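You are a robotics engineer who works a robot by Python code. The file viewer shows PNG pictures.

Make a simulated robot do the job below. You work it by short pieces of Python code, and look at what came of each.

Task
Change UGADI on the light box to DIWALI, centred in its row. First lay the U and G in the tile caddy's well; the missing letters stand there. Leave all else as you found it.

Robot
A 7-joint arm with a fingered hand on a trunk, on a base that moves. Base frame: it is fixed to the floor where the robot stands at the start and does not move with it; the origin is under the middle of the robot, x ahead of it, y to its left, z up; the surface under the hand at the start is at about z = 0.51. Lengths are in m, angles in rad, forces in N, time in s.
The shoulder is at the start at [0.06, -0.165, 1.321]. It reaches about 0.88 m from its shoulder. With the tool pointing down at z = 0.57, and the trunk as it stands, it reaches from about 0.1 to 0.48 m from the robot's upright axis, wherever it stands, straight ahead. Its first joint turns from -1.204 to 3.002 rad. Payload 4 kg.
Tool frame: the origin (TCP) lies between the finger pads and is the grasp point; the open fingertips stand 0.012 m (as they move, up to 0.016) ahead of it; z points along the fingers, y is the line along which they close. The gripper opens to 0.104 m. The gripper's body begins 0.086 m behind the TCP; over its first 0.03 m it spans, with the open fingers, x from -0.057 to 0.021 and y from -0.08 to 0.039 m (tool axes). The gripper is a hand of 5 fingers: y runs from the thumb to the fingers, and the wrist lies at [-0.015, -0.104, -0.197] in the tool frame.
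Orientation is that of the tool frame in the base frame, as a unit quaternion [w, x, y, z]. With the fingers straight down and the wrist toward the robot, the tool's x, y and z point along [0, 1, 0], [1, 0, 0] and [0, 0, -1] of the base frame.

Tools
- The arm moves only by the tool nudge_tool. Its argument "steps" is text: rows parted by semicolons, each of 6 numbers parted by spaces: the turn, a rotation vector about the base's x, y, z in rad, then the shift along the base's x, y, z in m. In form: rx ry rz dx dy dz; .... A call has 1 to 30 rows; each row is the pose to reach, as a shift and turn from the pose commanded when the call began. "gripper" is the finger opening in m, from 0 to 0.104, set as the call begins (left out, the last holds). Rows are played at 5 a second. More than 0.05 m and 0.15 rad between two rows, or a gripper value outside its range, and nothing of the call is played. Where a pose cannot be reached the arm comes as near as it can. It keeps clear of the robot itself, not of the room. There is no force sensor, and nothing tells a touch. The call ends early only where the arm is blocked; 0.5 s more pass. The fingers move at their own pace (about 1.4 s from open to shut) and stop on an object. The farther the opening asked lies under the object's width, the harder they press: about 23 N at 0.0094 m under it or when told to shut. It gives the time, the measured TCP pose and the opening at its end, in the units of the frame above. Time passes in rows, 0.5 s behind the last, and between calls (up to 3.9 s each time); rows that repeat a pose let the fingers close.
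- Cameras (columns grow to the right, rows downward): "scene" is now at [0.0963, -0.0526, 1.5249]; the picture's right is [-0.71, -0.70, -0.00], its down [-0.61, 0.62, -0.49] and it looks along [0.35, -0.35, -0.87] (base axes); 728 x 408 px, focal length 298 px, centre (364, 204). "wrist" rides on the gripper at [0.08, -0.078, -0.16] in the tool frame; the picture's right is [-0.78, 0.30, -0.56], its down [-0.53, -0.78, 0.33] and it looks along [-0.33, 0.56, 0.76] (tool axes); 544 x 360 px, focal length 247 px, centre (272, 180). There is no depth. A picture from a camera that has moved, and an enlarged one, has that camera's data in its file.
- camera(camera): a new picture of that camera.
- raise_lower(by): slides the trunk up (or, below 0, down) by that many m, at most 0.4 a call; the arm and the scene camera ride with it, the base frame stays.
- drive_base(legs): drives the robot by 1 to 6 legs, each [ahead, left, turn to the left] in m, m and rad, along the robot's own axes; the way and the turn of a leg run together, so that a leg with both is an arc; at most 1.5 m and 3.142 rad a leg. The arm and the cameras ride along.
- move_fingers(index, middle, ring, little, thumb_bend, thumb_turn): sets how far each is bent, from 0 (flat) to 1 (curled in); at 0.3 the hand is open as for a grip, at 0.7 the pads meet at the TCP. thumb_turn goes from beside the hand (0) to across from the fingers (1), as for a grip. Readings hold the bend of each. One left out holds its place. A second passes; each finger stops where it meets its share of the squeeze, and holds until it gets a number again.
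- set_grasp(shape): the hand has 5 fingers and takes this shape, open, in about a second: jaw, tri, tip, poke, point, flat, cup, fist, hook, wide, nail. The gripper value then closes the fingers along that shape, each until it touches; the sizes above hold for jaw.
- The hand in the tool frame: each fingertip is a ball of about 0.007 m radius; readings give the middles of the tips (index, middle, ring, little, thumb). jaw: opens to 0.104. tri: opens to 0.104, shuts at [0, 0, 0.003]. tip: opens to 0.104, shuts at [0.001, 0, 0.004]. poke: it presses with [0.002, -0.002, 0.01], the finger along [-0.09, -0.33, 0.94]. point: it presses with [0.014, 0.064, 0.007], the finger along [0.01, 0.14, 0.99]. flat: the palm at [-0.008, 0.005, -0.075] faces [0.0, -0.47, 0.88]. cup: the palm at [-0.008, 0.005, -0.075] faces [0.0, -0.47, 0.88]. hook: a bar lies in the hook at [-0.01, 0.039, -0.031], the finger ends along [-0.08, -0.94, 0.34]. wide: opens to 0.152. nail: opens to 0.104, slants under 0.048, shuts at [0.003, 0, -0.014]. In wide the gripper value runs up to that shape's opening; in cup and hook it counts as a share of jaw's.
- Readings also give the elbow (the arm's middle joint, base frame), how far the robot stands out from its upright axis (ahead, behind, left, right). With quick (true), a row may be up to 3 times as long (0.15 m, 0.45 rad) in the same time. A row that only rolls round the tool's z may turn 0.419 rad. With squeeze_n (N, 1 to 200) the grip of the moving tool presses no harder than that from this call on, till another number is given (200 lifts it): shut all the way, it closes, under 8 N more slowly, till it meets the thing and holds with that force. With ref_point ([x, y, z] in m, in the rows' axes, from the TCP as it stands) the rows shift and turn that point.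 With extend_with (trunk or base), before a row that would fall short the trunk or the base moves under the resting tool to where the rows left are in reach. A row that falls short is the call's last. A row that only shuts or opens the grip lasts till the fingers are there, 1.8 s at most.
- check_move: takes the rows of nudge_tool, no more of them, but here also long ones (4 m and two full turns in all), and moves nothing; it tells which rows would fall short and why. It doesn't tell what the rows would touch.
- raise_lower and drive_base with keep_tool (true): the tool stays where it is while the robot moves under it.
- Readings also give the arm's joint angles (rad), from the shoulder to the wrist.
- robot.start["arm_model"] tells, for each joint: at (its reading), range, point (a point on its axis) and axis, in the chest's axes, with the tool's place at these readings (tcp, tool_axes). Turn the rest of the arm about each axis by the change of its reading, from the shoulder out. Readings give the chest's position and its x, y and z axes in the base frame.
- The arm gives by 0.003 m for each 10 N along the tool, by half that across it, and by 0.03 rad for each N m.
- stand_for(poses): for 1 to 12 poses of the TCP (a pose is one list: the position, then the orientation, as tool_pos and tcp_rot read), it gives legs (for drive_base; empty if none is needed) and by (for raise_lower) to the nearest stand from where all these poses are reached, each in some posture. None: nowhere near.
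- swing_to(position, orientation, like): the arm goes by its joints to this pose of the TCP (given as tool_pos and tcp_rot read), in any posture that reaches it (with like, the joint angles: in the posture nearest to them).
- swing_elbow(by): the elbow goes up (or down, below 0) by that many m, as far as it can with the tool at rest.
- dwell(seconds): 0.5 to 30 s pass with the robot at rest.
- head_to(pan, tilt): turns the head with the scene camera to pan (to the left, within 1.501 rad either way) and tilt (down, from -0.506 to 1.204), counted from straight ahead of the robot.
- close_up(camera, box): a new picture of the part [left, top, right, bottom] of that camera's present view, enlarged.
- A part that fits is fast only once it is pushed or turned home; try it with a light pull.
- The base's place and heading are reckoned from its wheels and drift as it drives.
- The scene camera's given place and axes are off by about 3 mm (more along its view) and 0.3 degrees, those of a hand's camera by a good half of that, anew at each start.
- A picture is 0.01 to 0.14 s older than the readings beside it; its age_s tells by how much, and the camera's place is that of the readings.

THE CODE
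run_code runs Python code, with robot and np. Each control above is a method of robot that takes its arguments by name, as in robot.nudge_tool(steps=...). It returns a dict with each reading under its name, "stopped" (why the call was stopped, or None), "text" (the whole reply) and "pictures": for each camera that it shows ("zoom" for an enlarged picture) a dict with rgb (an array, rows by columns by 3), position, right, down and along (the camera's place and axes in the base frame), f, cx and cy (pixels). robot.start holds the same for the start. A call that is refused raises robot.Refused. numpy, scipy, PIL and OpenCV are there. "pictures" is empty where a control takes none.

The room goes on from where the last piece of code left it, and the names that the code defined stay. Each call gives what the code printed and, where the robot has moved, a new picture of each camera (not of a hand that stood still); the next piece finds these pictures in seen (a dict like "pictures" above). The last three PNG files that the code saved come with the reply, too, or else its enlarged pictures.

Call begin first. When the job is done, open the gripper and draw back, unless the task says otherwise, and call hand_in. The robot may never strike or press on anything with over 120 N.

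Request:
begin()

```text
The code runs in /workdir/runs/start0.
t: 0.0
tool_pos: [0.2875, -0.4834, 0.8383]
tcp_rot: [0.0, 0.707, 0.707, 0.0]
finger_gap: 0.1035
shape: jaw
bend: [0.3, 0.3, 0.3, 0.3, 0.3, 0.97]
fingertips: [[0.0064, 0.0583, 0.0026], [-0.0106, 0.0587, 0.0036], [-0.0283, 0.0594, -0.0005], [-0.0428, 0.0562, -0.0186], [0.0008, -0.0592, 0.0019]]
joint angles: [-0.707, 0.604, 0.614, 1.765, 1.124, -0.822, -0.506]
elbow: [-0.1059, -0.3654, 1.1004]
trunk travel left (down, up): [-0.816, 0.094]
robot x, y, heading: [0.0019, -0.0, -0.003]
stands out: [0.363, 0.24, 0.24, 0.551]
chest position: [-0.0007, -0.004, 1.3196]
chest axes: [[1.0, 0.0, 0.0001], [0.0, 1.0, 0.0037], [-0.0001, -0.0037, 1.0]]
head pan, tilt: [-0.791, 1.056]
at 0 s; pictures: scene, wrist
```

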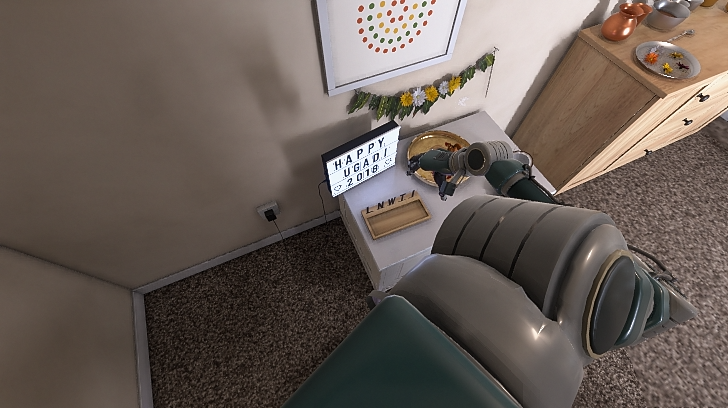

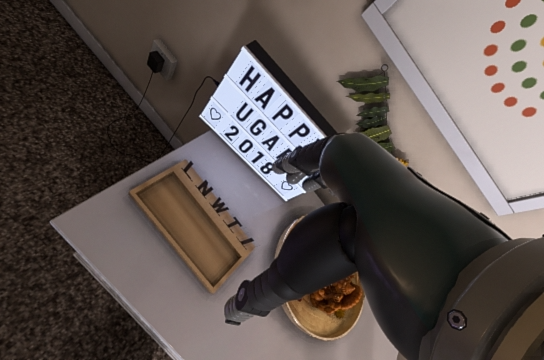

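```python
print(robot.start.keys())
for k,v in robot.start.items():
    if k not in ('pictures','text'): print(k, v)
for c,p in robot.start['pictures'].items():
    print(c, {k:v for k,v in p.items() if k!='rgb'})
r=robot.close_up(camera='scene', box=[310,110,450,250])
print(r['text'])
r2=robot.close_up(camera='wrist', box=[180,30,340,210])
r3=robot.close_up(camera='wrist', box=[120,145,280,305])
```

```text
dict_keys(['stopped', 'text', 't', 'tool_pos', 'tcp_rot', 'finger_gap', 'shape', 'bend', 'fingertips', 'joint angles', 'elbow', 'trunk travel left (down, up)', 'robot x, y, heading', 'stands out', 'chest position', 'chest axes', 'head pan, tilt', 'pictures', 'arm_model'])
stopped None
t 0.0
tool_pos [0.2875, -0.4834, 0.8383]
tcp_rot [0.0, 0.707, 0.707, 0.0]
finger_gap 0.1035
shape jaw
bend [0.3, 0.3, 0.3, 0.3, 0.3, 0.97]
fingertips [[0.0064, 0.0583, 0.0026], [-0.0106, 0.0587, 0.0036], [-0.0283, 0.0594, -0.0005], [-0.0428, 0.0562, -0.0186], [0.0008, -0.0592, 0.0019]]
joint angles [-0.707, 0.604, 0.614, 1.765, 1.124, -0.822, -0.506]
elbow [-0.1059, -0.3654, 1.1004]
trunk travel left (down, up) [-0.816, 0.094]
robot x, y, heading [0.0019, -0.0, -0.003]
stands out [0.363, 0.24, 0.24, 0.551]
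chest position [-0.0007, -0.004, 1.3196]
chest axes [[1.0, 0.0, 0.0001], [0.0, 1.0, 0.0037], [-0.0001, -0.0037, 1.0]]
head pan, tilt [-0.791, 1.056]
arm_model {'at': [-0.70686, 0.60476, 0.61383, 1.76383, 1.12417, -0.82275, -0.50632], 'range': [[-1.15192, 2.96706], [-0.40143, 2.56563], [-2.56563, 2.56563], [0.03491, 2.51327], [-2.86234, 2.86234], [-2.00713, 2.00713], [-3.00197, 3.00197]], 'point': [[0.0602, -0.0901, 0.0002], [0.0602, -0.1601, 0.0005], [0.0057, -0.2183, -0.0631], [-0.1048, -0.3637, -0.217], [-0.0178, -0.4132, -0.2463], [0.1827, -0.4908, -0.2801], [0.2157, -0.4912, -0.324]], 'axis': [[0.0, -1.0, 0.0037], [-0.7603, 0.0024, 0.6496], [-0.5344, -0.5709, -0.6233], [-0.1361, -0.6697, 0.73], [0.9212, -0.3566, -0.1554], [-0.3875, -0.8767, -0.2849], [0.6012, -0.006, -0.7991]], 'slides': [False, False, False, False, False, False, False], 'tcp': [0.287, -0.4773, -0.4775], 'tool_axes': [[0.0, 1.0, -0.0076], [1.0, 0.0, -0.0008], [-0.0008, -0.0076, -1.0]]}
scene {'position': array([ 0.0963, -0.0526,  1.5249]), 'right': array([-0.7104, -0.7038, -0.0027]), 'down': array([-0.6124,  0.62  , -0.4904]), 'along': array([ 0.3468, -0.3467, -0.8715]), 'f': 297.6, 'cx': 364.0, 'cy': 204.0, 'age_s': 0.128}
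wrist {'position': array([ 0.2083, -0.405 ,  1.0006]), 'right': array([ 0.2962, -0.7767,  0.5559]), 'down': array([-0.7766, -0.5347, -0.3333]), 'along': array([ 0.5561, -0.333 , -0.7615]), 'f': 246.8, 'cx': 272.0, 'cy': 180.0, 'age_s': 0.109}
2.91 times; it has an f, cx and cy of its own
at 0 s; pictures: 002_zoom.png, 003_zoom.png, 004_zoom.png
```

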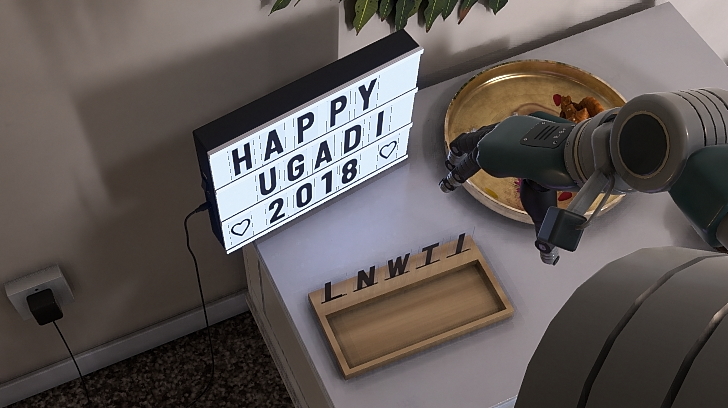

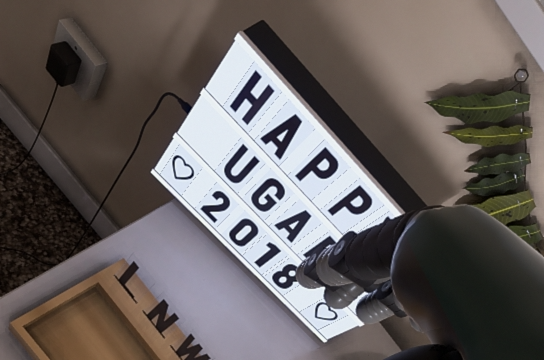

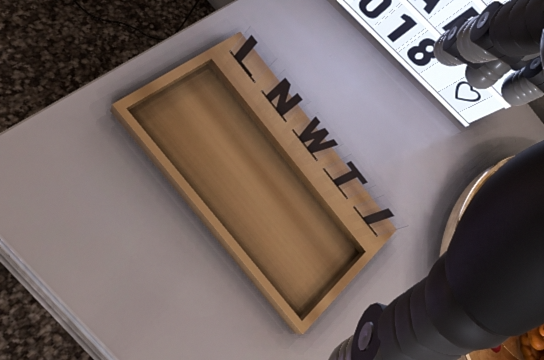

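```python
import numpy as np, cv2
from PIL import Image
def save(p,name,scale=1):
    im=Image.fromarray(np.asarray(p['rgb']).astype(np.uint8))
    if scale!=1: im=im.resize((int(im.width*scale),int(im.height*scale)),Image.LANCZOS)
    im.save(name)
P0={}
r=robot.close_up(camera='scene', box=[315,120,410,200]); P0['s_box']=r['pictures']['zoom']
r=robot.close_up(camera='scene', box=[350,180,440,248]); P0['s_cad']=r['pictures']['zoom']
r=robot.close_up(camera='wrist', box=[190,75,290,145]); P0['w_box']=r['pictures']['zoom']
for k,p in P0.items():
    print(k,{a:b for a,b in p.items() if a!='rgb'},p['rgb'].shape)
    save(p,k+'.png',2)
```

```text
s_box {'position': array([ 0.0963, -0.0526,  1.5249]), 'right': array([-0.7104, -0.7038, -0.0027]), 'down': array([-0.6124,  0.62  , -0.4904]), 'along': array([ 0.3468, -0.3467, -0.8715]), 'f': 1517.7, 'cx': 371.6, 'cy': 428.4, 'age_s': 0.128} (408, 728, 3)
s_cad {'position': array([ 0.0963, -0.0526,  1.5249]), 'right': array([-0.7104, -0.7038, -0.0027]), 'down': array([-0.6124,  0.62  , -0.4904]), 'along': array([ 0.3468, -0.3467, -0.8715]), 'f': 1785.5, 'cx': 178.0, 'cy': 144.0, 'age_s': 0.128} (408, 728, 3)
w_box {'position': array([ 0.2083, -0.405 ,  1.0006]), 'right': array([ 0.2962, -0.7767,  0.5559]), 'down': array([-0.7766, -0.5347, -0.3333]), 'along': array([ 0.5561, -0.333 , -0.7615]), 'f': 1269.1, 'cx': 436.6, 'cy': 540.0, 'age_s': 0.109} (360, 544, 3)
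at 0 s; pictures: s_box.png, s_cad.png, w_box.png
```

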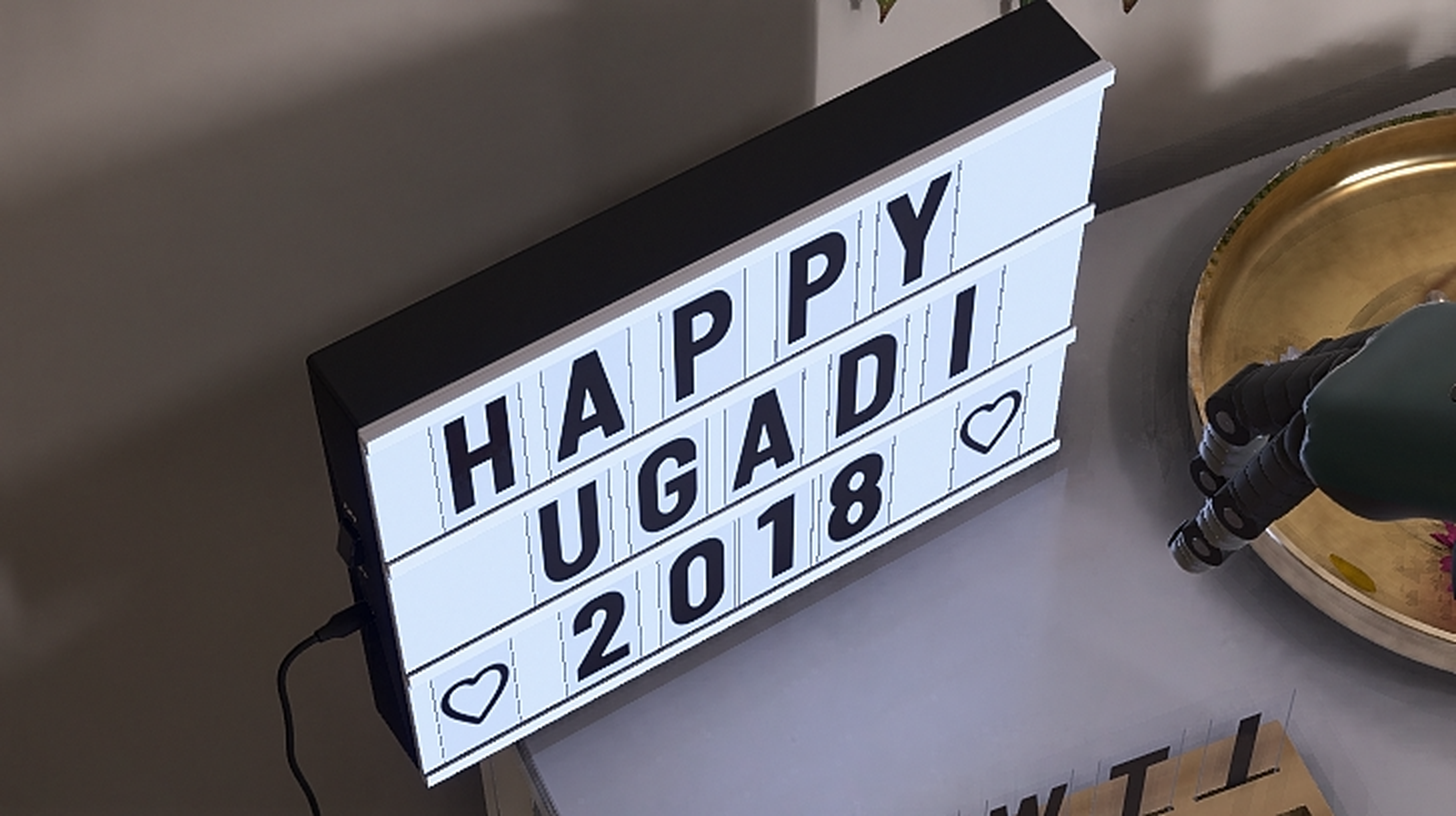

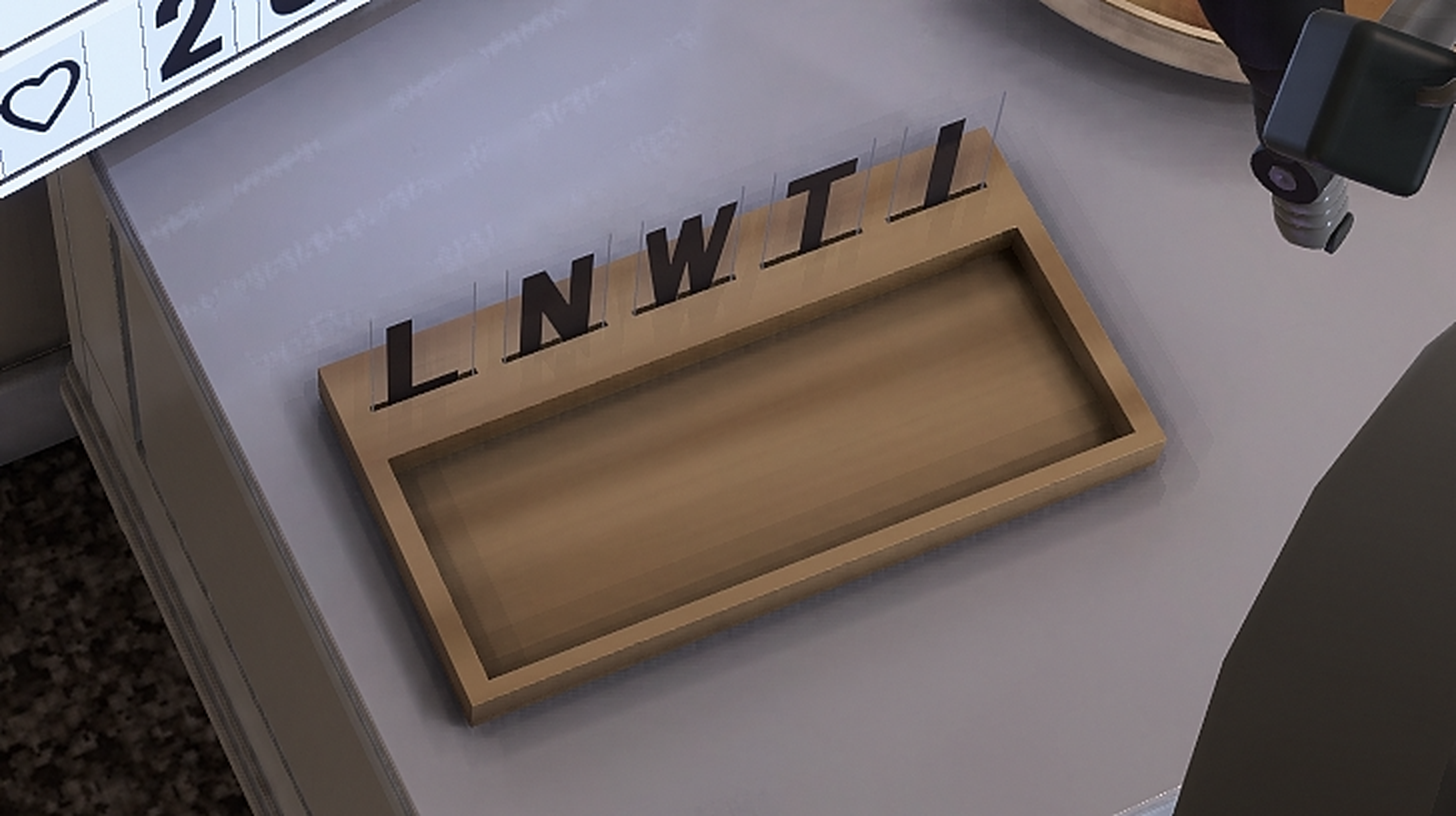

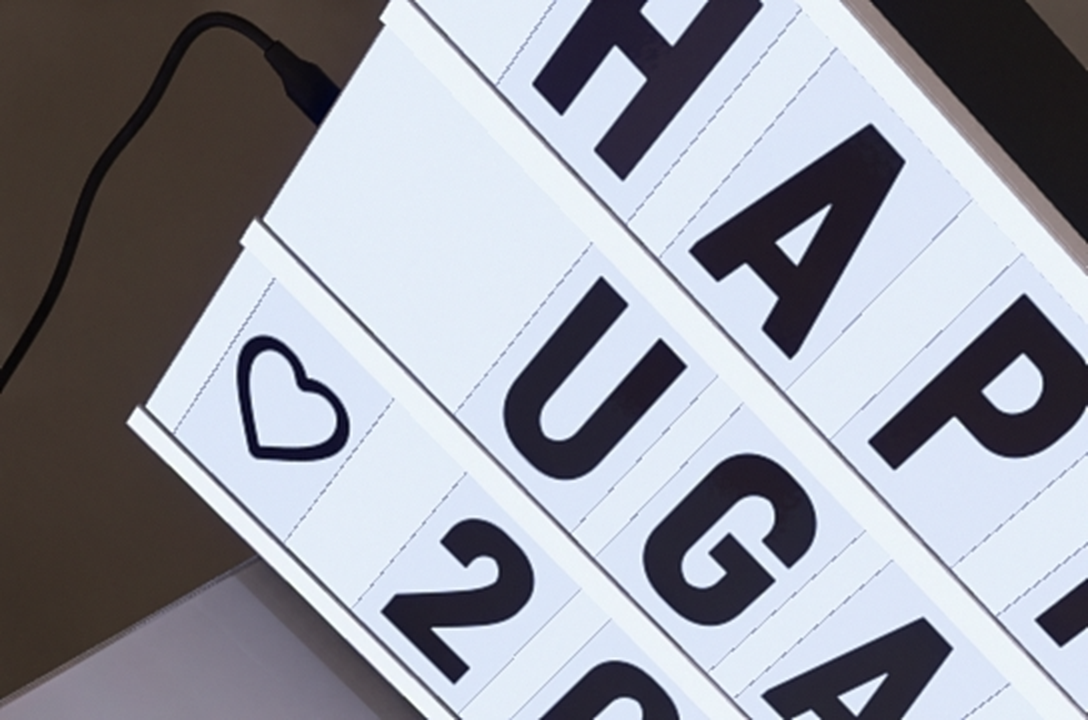

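```python
def ray(p,u,v,s=1):
    u=u/s;v=v/s
    d=np.array(p['along'])+np.array(p['right'])*(u-p['cx'])/p['f']+np.array(p['down'])*(v-p['cy'])/p['f']
    return np.array(p['position']),d/np.linalg.norm(d)
def tri(*rs):
    A=np.zeros((3,3));b=np.zeros(3)
    for o,d in rs:
        M=np.eye(3)-np.outer(d,d);A+=M;b+=M@o
    x=np.linalg.solve(A,b)
    return x,[round(float(np.linalg.norm(np.cross(x-o,d))),4) for o,d in rs]
def proj(p,x,s=1):
    d=np.array(x)-np.array(p['position'])
    z=d@np.array(p['along'])
    return np.array([p['cx']+p['f']*(d@np.array(p['right']))/z,p['cy']+p['f']*(d@np.array(p['down']))/z])*s
def onplane(r,p0,n):
    o,d=r;n=np.array(n,float);return o+d*((np.array(p0)-o)@n)/(d@n)
np.set_printoptions(precision=4,suppress=True)
sb,sc,wb=P0['s_box'],P0['s_cad'],P0['w_box']
w2=r2['pictures']['zoom'];w3=r3['pictures']['zoom']
print('rail0 L',tri(ray(sb,428,780,2),ray(wb,132,415,2)))
print('rail1 L',tri(ray(sb,409,680,2),ray(wb,247,232,2)))
print('rail2 L',tri(ray(sb,387,568,2),ray(wb,385,10,2)))
print('rail3 L',tri(ray(sb,364,438,2),ray(w2,238,36)))
print('rail0 R',tri(ray(sb,1059,445,2),ray(w2,326,341)))
print('U topleft',tri(ray(sb,538,510,2),ray(wb,603,277,2)))
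print('H botleft',tri(ray(sb,457,514,2),ray(wb,533,84,2)))
print('caddy BL',tri(ray(sc,319,369,2),ray(w3,240,32)))
print('caddy FL',tri(ray(sc,472,706,2),ray(w3,112,104)))
print('caddy FR',tri(ray(sc,1166,440,2),ray(w3,303,334)))
print('caddy BR',tri(ray(sc,983,127,2),ray(w3,397,229)))
print('I top R',tri(ray(sc,966,119,2),ray(w3,395,215)))
print('L top L',tri(ray(sc,386,328,2),ray(w3,251,35)))
```

```text
rail0 L (array([ 0.6027, -0.3881,  0.5176]), [0.0054, 0.0054])
rail1 L (array([ 0.6044, -0.3884,  0.5869]), [0.0053, 0.0053])
rail2 L (array([ 0.6065, -0.3885,  0.6555]), [0.0055, 0.0055])
rail3 L (array([ 0.6082, -0.3896,  0.7279]), [0.0048, 0.0048])
rail0 R (array([ 0.5472, -0.6894,  0.5013]), [0.0034, 0.0034])
U topleft (array([ 0.5947, -0.4481,  0.6456]), [0.0038, 0.0038])
H botleft (array([ 0.6002, -0.4168,  0.668 ]), [0.0041, 0.0041])
caddy BL (array([ 0.4737, -0.4152,  0.5341]), [0.0047, 0.0047])
caddy FL (array([ 0.3589, -0.3664,  0.5406]), [0.0043, 0.0043])
caddy FR (array([ 0.2644, -0.5672,  0.5693]), [0.0029, 0.0029])
caddy BR (array([ 0.3871, -0.6365,  0.5235]), [0.004, 0.004])
I top R (array([ 0.3787, -0.6063,  0.5729]), [0.0036, 0.0036])
L top L (array([ 0.4524, -0.423 ,  0.578 ]), [0.0047, 0.0047])
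at 0 s; pictures: none, as the robot has not moved
```

```python
views={}
for i,(pan,tilt) in enumerate([(0.3,0.8),(-0.6,0.6),(-1.45,0.8)]):
    r=robot.head_to(pan=pan,tilt=tilt)
    p=r['pictures'].get('scene') or robot.camera(camera='scene')['pictures']['scene']
    views[i]=p; save(p,f'h{i}.png',1.5)
print(r['text'])
```

```text
t: 4.9
tool_pos: [0.2877, -0.4834, 0.8384]
tcp_rot: [0.0, 0.707, 0.707, 0.0]
finger_gap: 0.1035
shape: jaw
bend: [0.3, 0.3, 0.3, 0.3, 0.3, 0.97]
fingertips: [[0.0064, 0.0583, 0.0026], [-0.0106, 0.0587, 0.0036], [-0.0283, 0.0594, -0.0005], [-0.0428, 0.0562, -0.0186], [0.0008, -0.0592, 0.0019]]
joint angles: [-0.707, 0.606, 0.614, 1.763, 1.126, -0.824, -0.506]
elbow: [-0.1059, -0.3654, 1.1004]
trunk travel left (down, up): [-0.816, 0.094]
robot x, y, heading: [0.0019, -0.0, -0.003]
stands out: [0.363, 0.24, 0.24, 0.551]
chest position: [-0.0007, -0.004, 1.3196]
chest axes: [[1.0, 0.0, 0.0002], [0.0, 1.0, 0.0037], [-0.0002, -0.0037, 1.0]]
head pan, tilt: [-1.452, 0.801]
at 5 s; pictures: scene, wrist, h0.png, h1.png, h2.png
```

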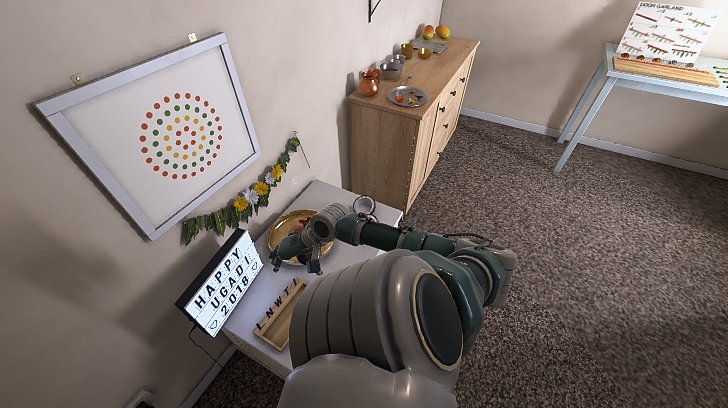

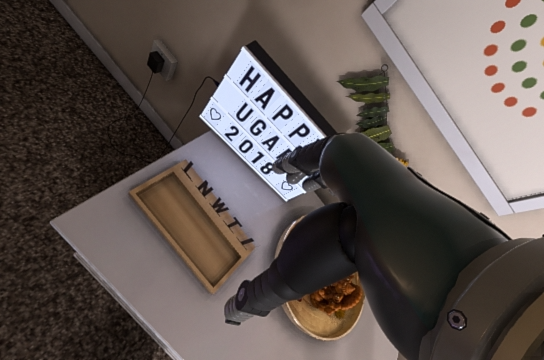

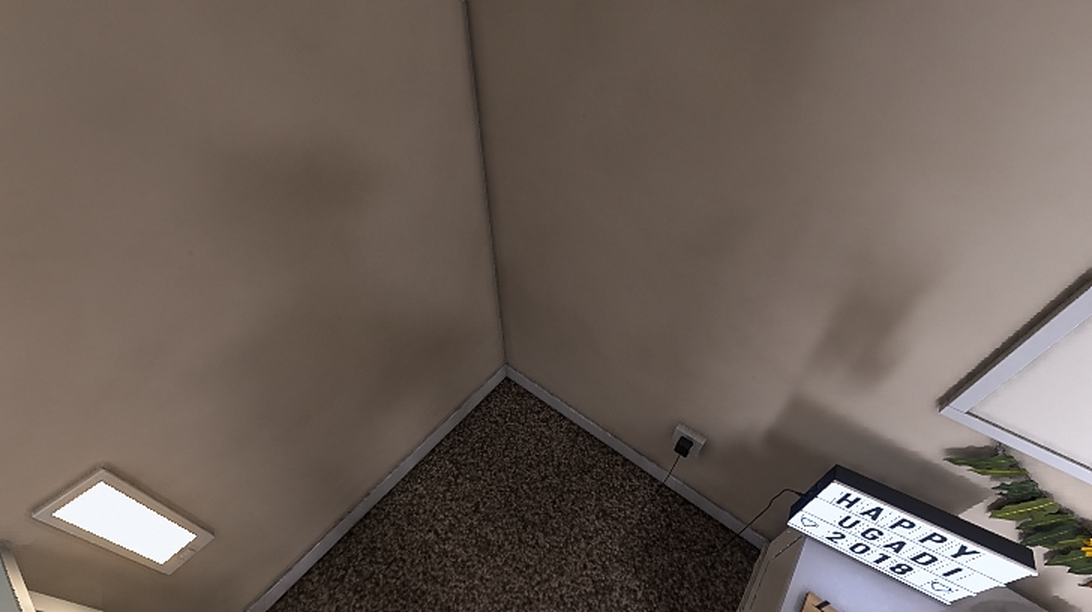

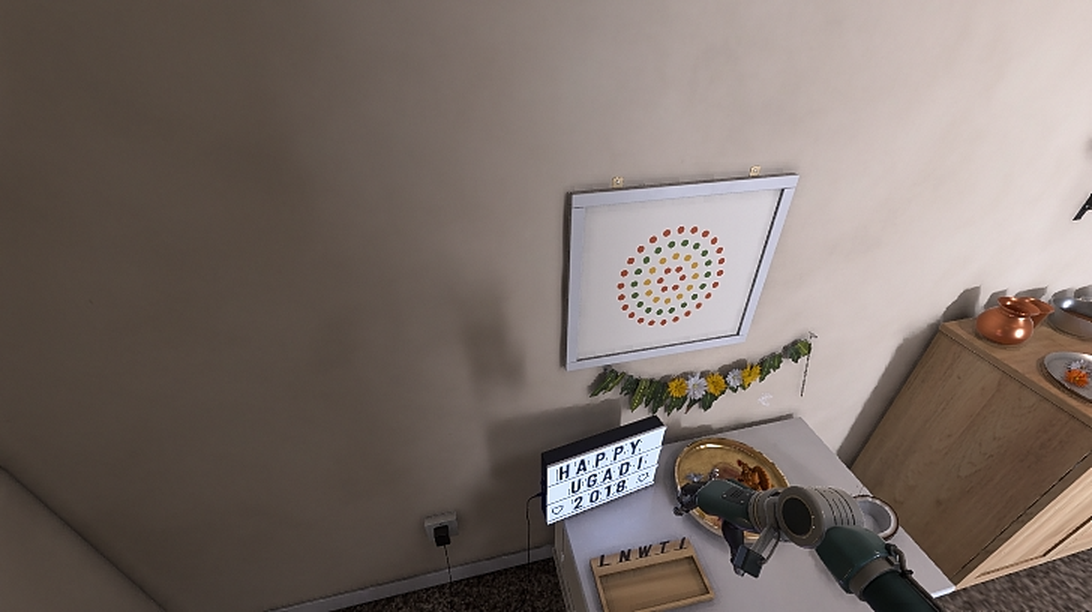

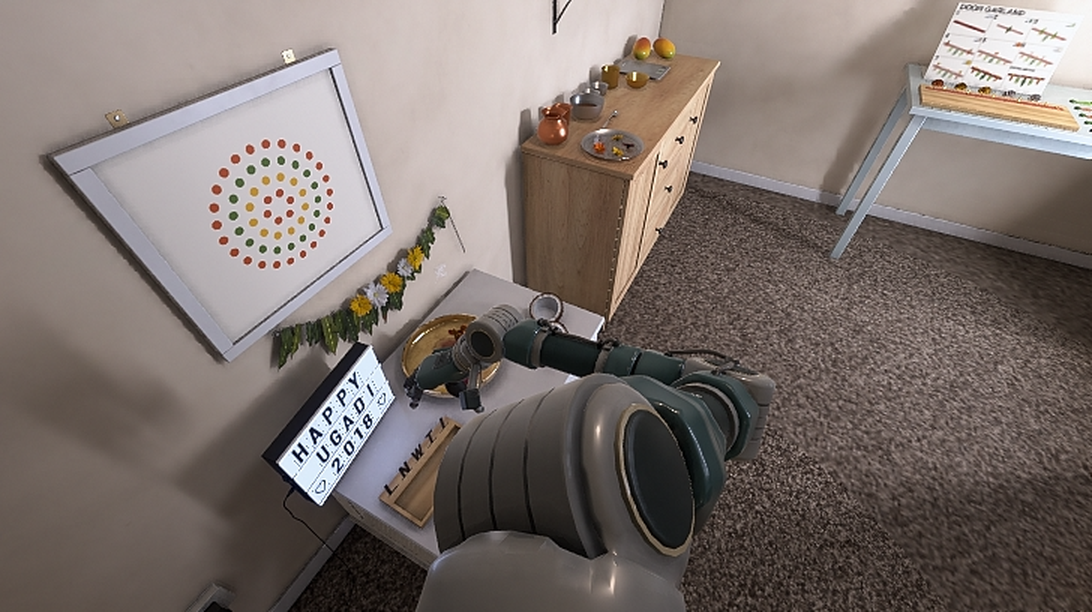

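```python
from scipy.spatial.transform import Rotation as Rot, Slerp
def q2R(q): return Rot.from_quat([q[1],q[2],q[3],q[0]]).as_matrix()
def R2q(R):
    x,y,z,w=Rot.from_matrix(R).as_quat(); return [float(w),float(x),float(y),float(z)]
S={'p':np.array(r['tool_pos']),'R':q2R(r['tcp_rot']),'last':r}
def sync(r):
    S['last']=r; S['p']=np.array(r['tool_pos']); S['R']=q2R(r['tcp_rot'])
def brief(r):
    print('t',r['t'],'pos',r['tool_pos'],'q',r['tcp_rot'],'gap',r['finger_gap'],'J',r['joint angles'],'elb',r['elbow'],'stop',r['stopped'])
def rows_for(wps,step=0.03,astep=0.12,p0=None,R0=None):
    p0=S['p'] if p0 is None else p0; R0=S['R'] if R0 is None else R0
    rows=[];pp=p0;RR=R0
    for p,R in wps:
        p=np.array(p,float); R=RR if R is None else R
        rv=Rot.from_matrix(R@RR.T).as_rotvec()
        n=max(1,int(np.ceil(np.linalg.norm(p-pp)/step-1e-6)),int(np.ceil(np.linalg.norm(rv)/astep-1e-6)))
        for i in range(1,n+1):
            rows.append((pp+(p-pp)*i/n, Rot.from_rotvec(rv*i/n).as_matrix()@RR))
        pp=p;RR=R
    return rows
def txt(rows,p0,R0):
    return '; '.join(' '.join('%.5f'%x for x in list(Rot.from_matrix(R@R0.T).as_rotvec())+list(p-p0)) for p,R in rows)
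def go(wps,step=0.03,astep=0.12,hold=0,verbose=True,**kw):
    rows=rows_for(wps,step,astep); rows+= [rows[-1]]*hold
    while rows:
        ch=rows[:30];rows=rows[30:]
        r=robot.nudge_tool(steps=txt(ch,S['p'],S['R']),**kw); kw.pop('gripper',None)
        S['last']=r
        err=np.linalg.norm(np.array(r['tool_pos'])-ch[-1][0]); aerr=Rot.from_matrix(q2R(r['tcp_rot'])@ch[-1][1].T).magnitude()
        if r['stopped'] or err>0.01 or aerr>0.08:
            print('SHORT',err,aerr,r['text']); sync(r); r['short']=True; return r
        S['p'],S['R']=ch[-1]
    if verbose: brief(r); print('  err',np.array(r['tool_pos'])-S['p'],'aerr',round(aerr,4))
    return r
def check(wps):
    rows=[];RR=S['R']
    for p,R in wps:
        RR=RR if R is None else R; rows.append((np.array(p,float),RR))
    r=robot.check_move(steps=txt(rows,S['p'],S['R'])); print(r['text']); return r
def zoom(cam,box,name=None,s=2):
    p=robot.close_up(camera=cam,box=[int(round(b)) for b in box])['pictures']['zoom']
    if name: save(p,name+'.png',s); P0[name]=p
    return p
robot.head_to(pan=-0.75,tilt=1.0)
check([(S['p']+[0.05,0.25,0],None)])
r=go([(S['p']+[0.05,0.25,0],None)])
```

```text
every row is in reach
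fingertips at the last pose, as now bent (base frame): [[0.395, -0.227, 0.838], [0.396, -0.244, 0.837], [0.396, -0.261, 0.841], [0.394, -0.276, 0.86], [0.278, -0.233, 0.839]]
t 9.0 pos [0.3364, -0.2346, 0.8411] q [0.0, 0.707, 0.707, 0.0] gap 0.1035 J [-0.524, 0.227, 0.15, 2.183, 0.264, -1.031, 0.01] elb [-0.0886, -0.2443, 1.0241] stop None
  err [-0.0013 -0.0012  0.0027] aerr 0.0
at 9 s; pictures: scene, wrist
```

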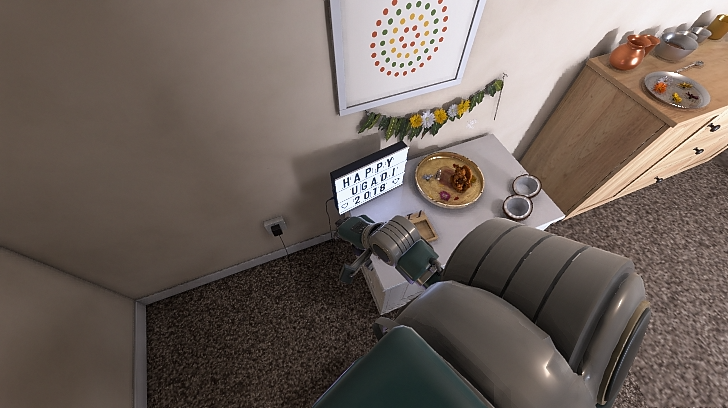

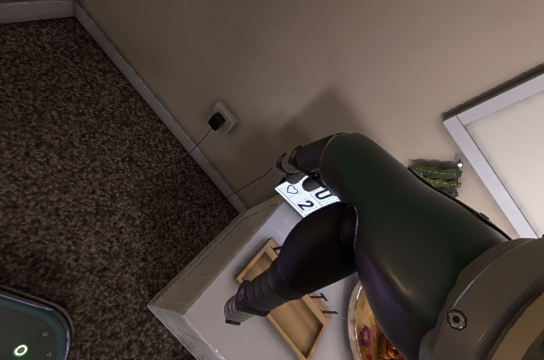

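```python
def Rz(a): return Rot.from_rotvec([0,0,a]).as_matrix()
def Rx(a): return Rot.from_rotvec([a,0,0]).as_matrix()
def Ry(a): return Rot.from_rotvec([0,a,0]).as_matrix()
Rdown=np.array([[0,1,0],[1,0,0],[0,0,-1.]])
cam_t=np.array([0.08,-0.078,-0.16]); camR=np.array([[-0.78,0.30,-0.56],[-0.53,-0.78,0.33],[-0.33,0.56,0.76]])
def wcam(p,R):
    return dict(position=p+R@cam_t,right=R@camR[0],down=R@camR[1],along=R@camR[2],f=246.8,cx=272,cy=180)
boxpts=[[0.60,-0.388,0.52],[0.60,-0.388,0.73],[0.53,-0.68,0.52],[0.53,-0.68,0.73]]
for a in (-0.6,-0.9,-1.2):
    p=np.array([0.33,-0.27,0.78])
    c=wcam(p,Rz(a)@Rdown); print(a,[proj(c,x).round() for x in boxpts])
    check([(p,Rz(a)@Rdown)])
```

```text
-0.6 [array([223., 118.]), array([280.,  45.]), array([324., 155.]), array([395., 115.])]
every row is in reach
fingertips at the last pose, as now bent (base frame): [[0.38, -0.297, 0.779], [0.372, -0.312, 0.778], [0.362, -0.326, 0.782], [0.352, -0.337, 0.801], [0.28, -0.236, 0.78]]
-0.9 [array([182., 101.]), array([226.,  11.]), array([294., 116.]), array([358.,  62.])]
every row is in reach
fingertips at the last pose, as now bent (base frame): [[0.37, -0.311, 0.779], [0.357, -0.322, 0.778], [0.344, -0.333, 0.782], [0.331, -0.341, 0.801], [0.293, -0.223, 0.78]]
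-1.2 [array([131.,  94.]), array([154., -18.]), array([255.,  81.]), array([311.,  11.])]
every row is in reach
fingertips at the last pose, as now bent (base frame): [[0.356, -0.321, 0.779], [0.34, -0.328, 0.778], [0.324, -0.334, 0.782], [0.31, -0.338, 0.801], [0.308, -0.214, 0.78]]
at 9 s; pictures: scene, wrist
```

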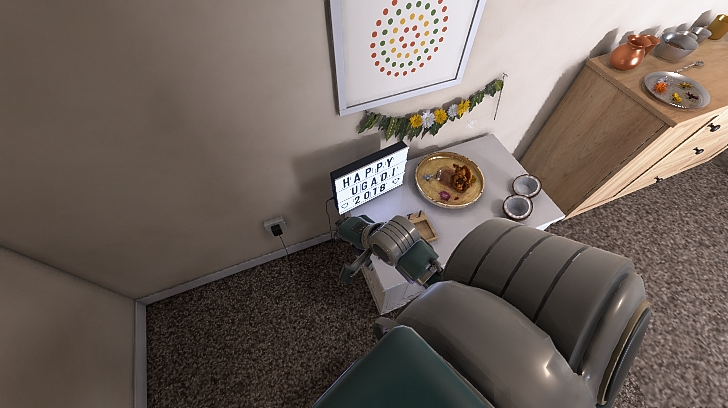

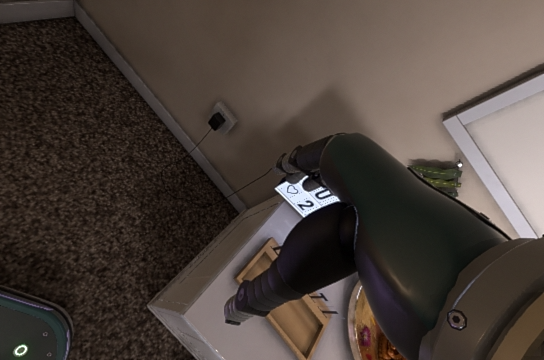

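```python
r=go([([0.33,-0.27,0.76],Rz(-0.9)@Rdown)])
robot.dwell(seconds=0.5)
pw=robot.camera(camera='wrist')['pictures']['wrist']; P0['wA']=pw
zoom('wrist',[160,0,380,150],'wA_box')
zoom('wrist',[130,140,330,300],'wA_cad')
zoom('scene',[320,130,420,225],'sA_box');
```

```text
t 11.2 pos [0.3281, -0.2689, 0.7619] q [-0.003, 0.944, 0.331, 0.0] gap 0.1037 J [-0.435, 0.115, 0.007, 1.925, -0.45, -1.134, 1.082] elb [-0.0645, -0.2028, 1.0073] stop None
  err [-0.0019  0.0011  0.0019] aerr 0.007
at 12 s; pictures: scene, wrist, wA_box.png, wA_cad.png, sA_box.png
```

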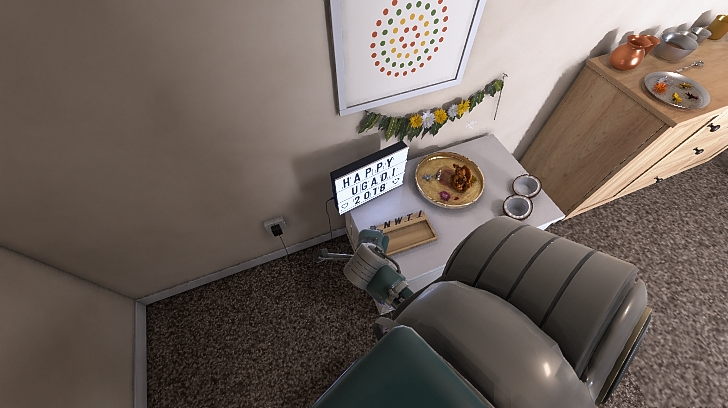

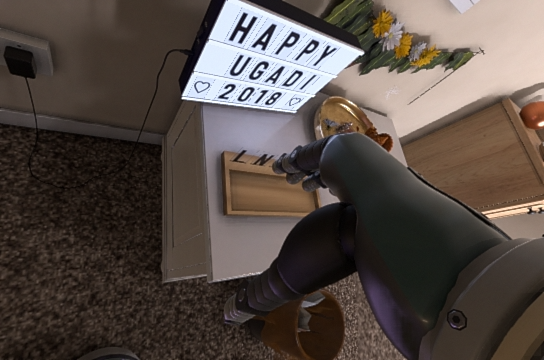

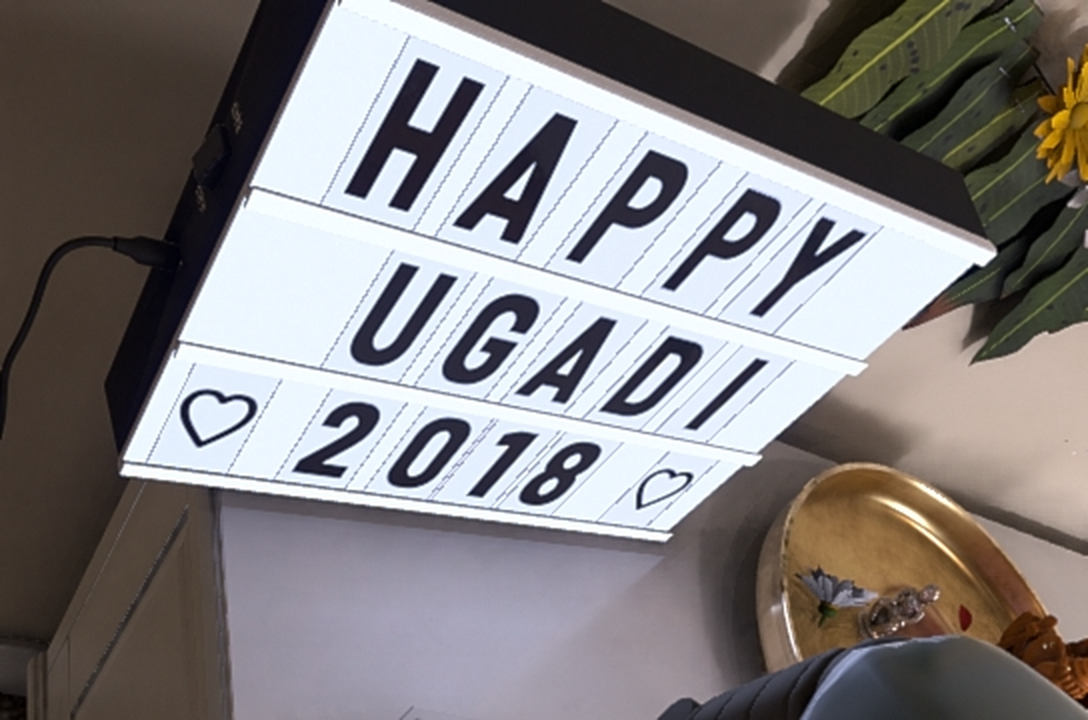

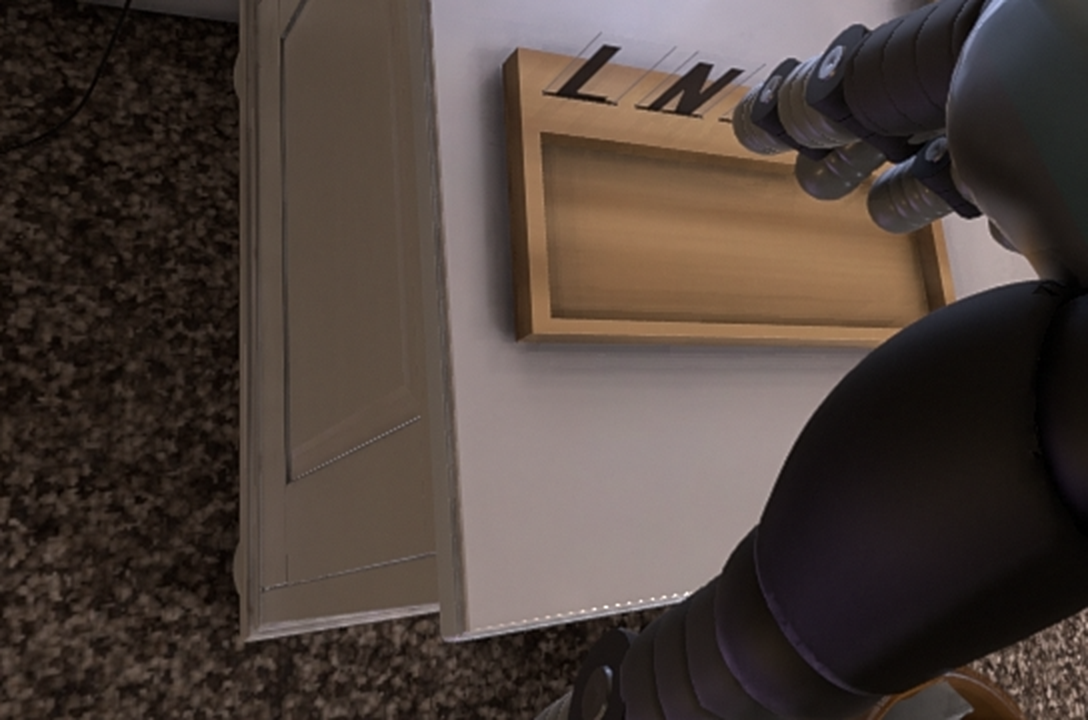

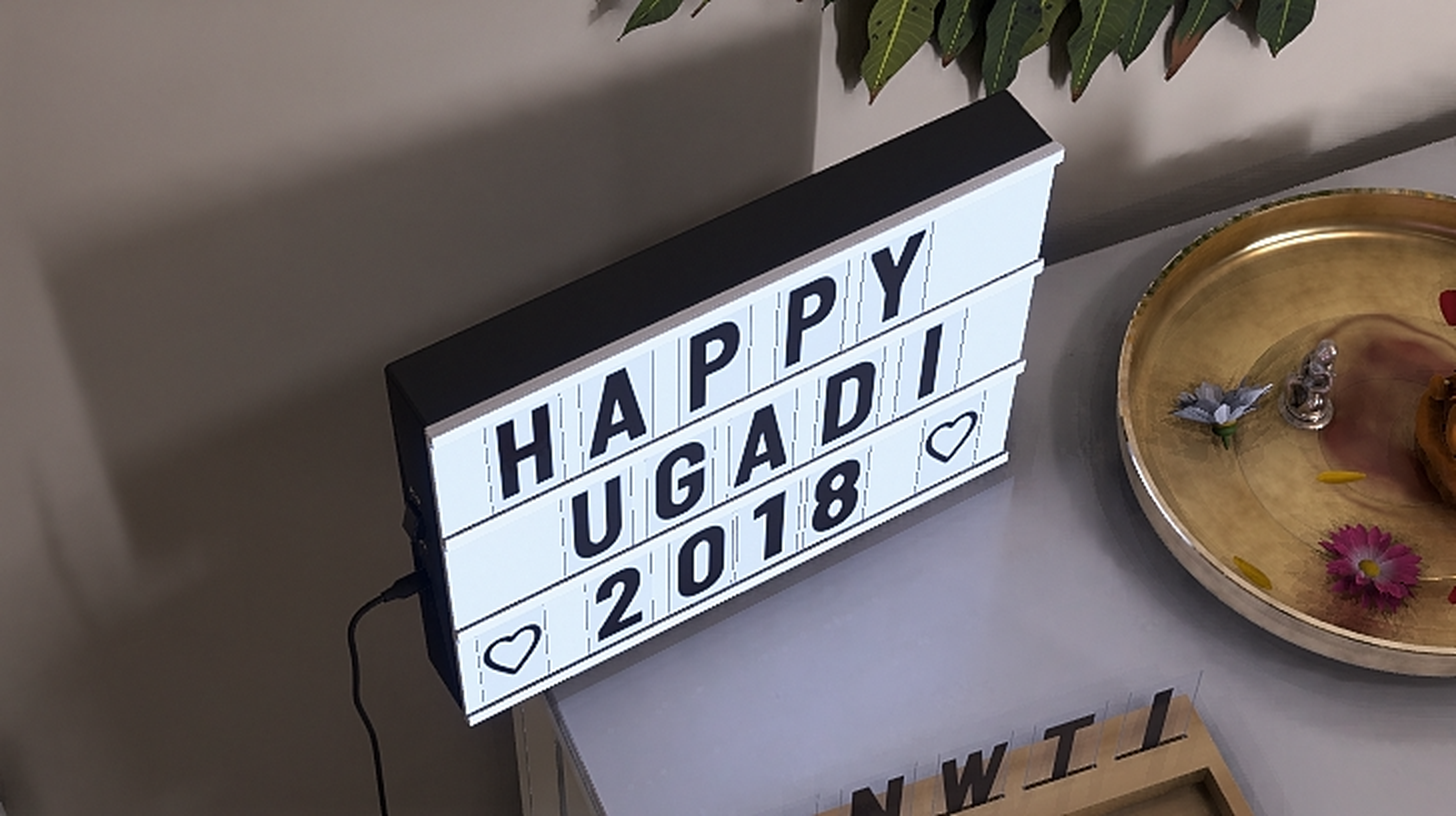

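```python
wa=P0['wA_box'];wc=P0['wA_cad'];sa=P0['sA_box']
def T(name,*rs):
    x,e=tri(*rs);print(name,x,e);return x
T('rail0 L',ray(sb,428,780,2),ray(wb,132,415,2),ray(wa,121,468,2))
T('rail0 L w',ray(wb,132,415,2),ray(wa,121,468,2))
T('rail1 L w',ray(wb,247,232,2),ray(wa,176,348,2))
T('rail2 L w',ray(wb,385,10,2),ray(wa,248,194,2))
T('rail0 R w',ray(w2,326,341),ray(wa,670,538,2))
T('rail0 R s',ray(sb,1059,445,2),ray(wa,670,538,2))
T('rail1 R s',ray(sb,1076,333,2),ray(wa,758,460,2))
T('rail2 R s',ray(sb,1095,212,2),ray(wa,865,368,2))
T('rail3 R s',ray(sb,1114,72,2),ray(wa,993,255,2))
T('U topleft w',ray(wb,603,277,2),ray(wa,401,265,2))
T('U topleft s',ray(sb,538,510,2),ray(wa,401,265,2))
T('H botleft w',ray(wb,533,84,2),ray(wa,345,191,2))
T('H botleft s',ray(sb,457,514,2),ray(wa,345,191,2))
T('back top R s',ray(sb,1047,0,2),ray(wa,963,173,2))
T('caddy BL',ray(w3,240,32),ray(wc,517,48,2))
T('caddy FL',ray(w3,112,104),ray(wc,532,334,2))
T('caddy BL s',ray(sc,319,369,2),ray(wc,517,48,2))
T('caddy FL s',ray(sc,472,706,2),ray(wc,532,334,2))
T('L top L',ray(w3,251,35),ray(wc,604,44,2))
w0=robot.start['pictures']['wrist']
T('table FL',ray(w0,51,222),ray(wc,466,636,2));
```

```text
rail0 L [ 0.6067 -0.3882  0.5089] [0.0074, 0.0039, 0.0037]
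rail0 L w [ 0.6038 -0.385   0.5087] [0.0003, 0.0003]
rail1 L w [ 0.6043 -0.3852  0.5811] [0.0003, 0.0003]
rail2 L w [ 0.6038 -0.3851  0.6535] [0.001, 0.001]
rail0 R w [ 0.5363 -0.6787  0.5127] [0.001, 0.001]
rail0 R s [ 0.5439 -0.6914  0.5032] [0.0037, 0.0037]
rail1 R s [ 0.5442 -0.6915  0.5769] [0.0029, 0.0029]
rail2 R s [ 0.5425 -0.6889  0.6523] [0.0021, 0.0021]
rail3 R s [ 0.5432 -0.6888  0.7254] [0.0019, 0.0019]
U topleft w [ 0.5921 -0.4454  0.6431] [0.0008, 0.0008]
U topleft s [ 0.6064 -0.4603  0.6276] [0.0014, 0.0014]
H botleft w [ 0.5992 -0.4141  0.6647] [0.0001, 0.0001]
H botleft s [ 0.6139 -0.4284  0.6501] [0.0002, 0.0002]
back top R s [ 0.5831 -0.6971  0.7268] [0.0012, 0.0012]
caddy BL [ 0.4741 -0.4134  0.5237] [0.0005, 0.0005]
caddy FL [ 0.3587 -0.3644  0.5249] [0.0007, 0.0007]
caddy BL s [ 0.4843 -0.4267  0.5057] [0.0047, 0.0047]
caddy FL s [ 0.3613 -0.3648  0.5335] [0.0057, 0.0057]
L top L [ 0.4515 -0.4213  0.5708] [0.0001, 0.0001]
table FL [ 0.2679 -0.3021  0.503 ] [0.0005, 0.0005]
at 12 s; pictures: none, as the robot has not moved
```

```python
for sh in ('tip','poke','point','nail','tri'):
    r=robot.set_grasp(shape=sh); print(sh,r['finger_gap'],r['bend'],r['fingertips'])
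    if sh in('tip','poke'):
        if sh=='tip':
            r=go([(S['p'],None)],gripper=0.0,hold=8,squeeze_n=5); print(' shut',r['finger_gap'],r['bend'],r['fingertips'])
        zoom('wrist',[180,90,480,340],'shape_'+sh)
r=robot.set_grasp(shape='tip')
r=go([(S['p'],None)],gripper=0.02,hold=8); print(' 0.02',r['finger_gap'],r['bend'],r['fingertips'])
zoom('scene',[320,200,420,300],'shape_s');
```

```text
tip 0.0977 [0.31, 0.92, 0.91, 0.93, 0.33, 0.97] [[0.0001, 0.0578, 0.0014], [-0.009, -0.0032, -0.0462], [-0.0254, -0.0067, -0.0487], [-0.0364, -0.009, -0.0562], [0.0008, -0.0592, 0.0019]]
t 18.0 pos [0.3282, -0.2689, 0.7621] q [-0.002, 0.944, 0.331, 0.0] gap 0.0 J [-0.436, 0.115, 0.007, 1.925, -0.45, -1.134, 1.08] elb [-0.0645, -0.2028, 1.0073] stop None
  err [-0.0018  0.0011  0.0021] aerr 0.0054
 shut 0.0 [0.7, 1.0, 1.0, 1.0, 0.7, 1.0] [[0.0026, 0.0038, 0.0038], [-0.0092, -0.0029, -0.0573], [-0.0253, -0.0057, -0.0641], [-0.0372, -0.006, -0.0688], [0.0002, -0.0069, 0.0032]]
poke 0.0 [0.69, 0.9, 0.93, 0.92, 1.0, 0.94] [[0.0026, 0.0038, 0.0038], [-0.0099, -0.0038, -0.042], [-0.0254, -0.0069, -0.0524], [-0.0375, -0.0082, -0.0555], [0.0107, 0.0, -0.0384]]
point 0.0 [0.27, 0.97, 0.96, 0.95, 0.99, 0.55] [[0.0139, 0.0655, -0.0008], [-0.009, -0.0078, -0.0516], [-0.0254, -0.011, -0.0572], [-0.0365, -0.011, -0.0599], [0.0188, 0.0338, -0.0263]]
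nail 0.0992 [0.3, 0.93, 0.96, 0.97, 0.33, 0.97] [[0.0004, 0.0577, 0.0016], [-0.0095, -0.0051, -0.0469], [-0.0246, -0.0093, -0.0572], [-0.0363, -0.0088, -0.0624], [0.0021, -0.0543, 0.0034]]
tri 0.0977 [0.32, 0.36, 0.95, 0.96, 0.3, 0.97] [[0.0086, 0.0577, 0.0026], [-0.0093, 0.0511, 0.0039], [-0.0248, -0.0075, -0.0556], [-0.0368, -0.0072, -0.0611], [0.0004, -0.0596, 0.0023]]
t 27.1 pos [0.3282, -0.2689, 0.7621] q [-0.003, 0.944, 0.33, 0.0] gap 0.0196 J [-0.436, 0.115, 0.007, 1.925, -0.45, -1.134, 1.08] elb [-0.0645, -0.2028, 1.0073] stop None
  err [-0.0018  0.0011  0.0021] aerr 0.0063
 0.02 0.0196 [0.62, 0.93, 0.95, 0.96, 0.63, 1.0] [[0.0008, 0.0166, 0.0041], [-0.009, -0.0037, -0.047], [-0.0251, -0.0073, -0.055], [-0.0368, -0.0072, -0.0611], [0.0006, -0.0181, 0.0035]]
at 27 s; pictures: scene, wrist, shape_tip.png, shape_poke.png, shape_s.png
```

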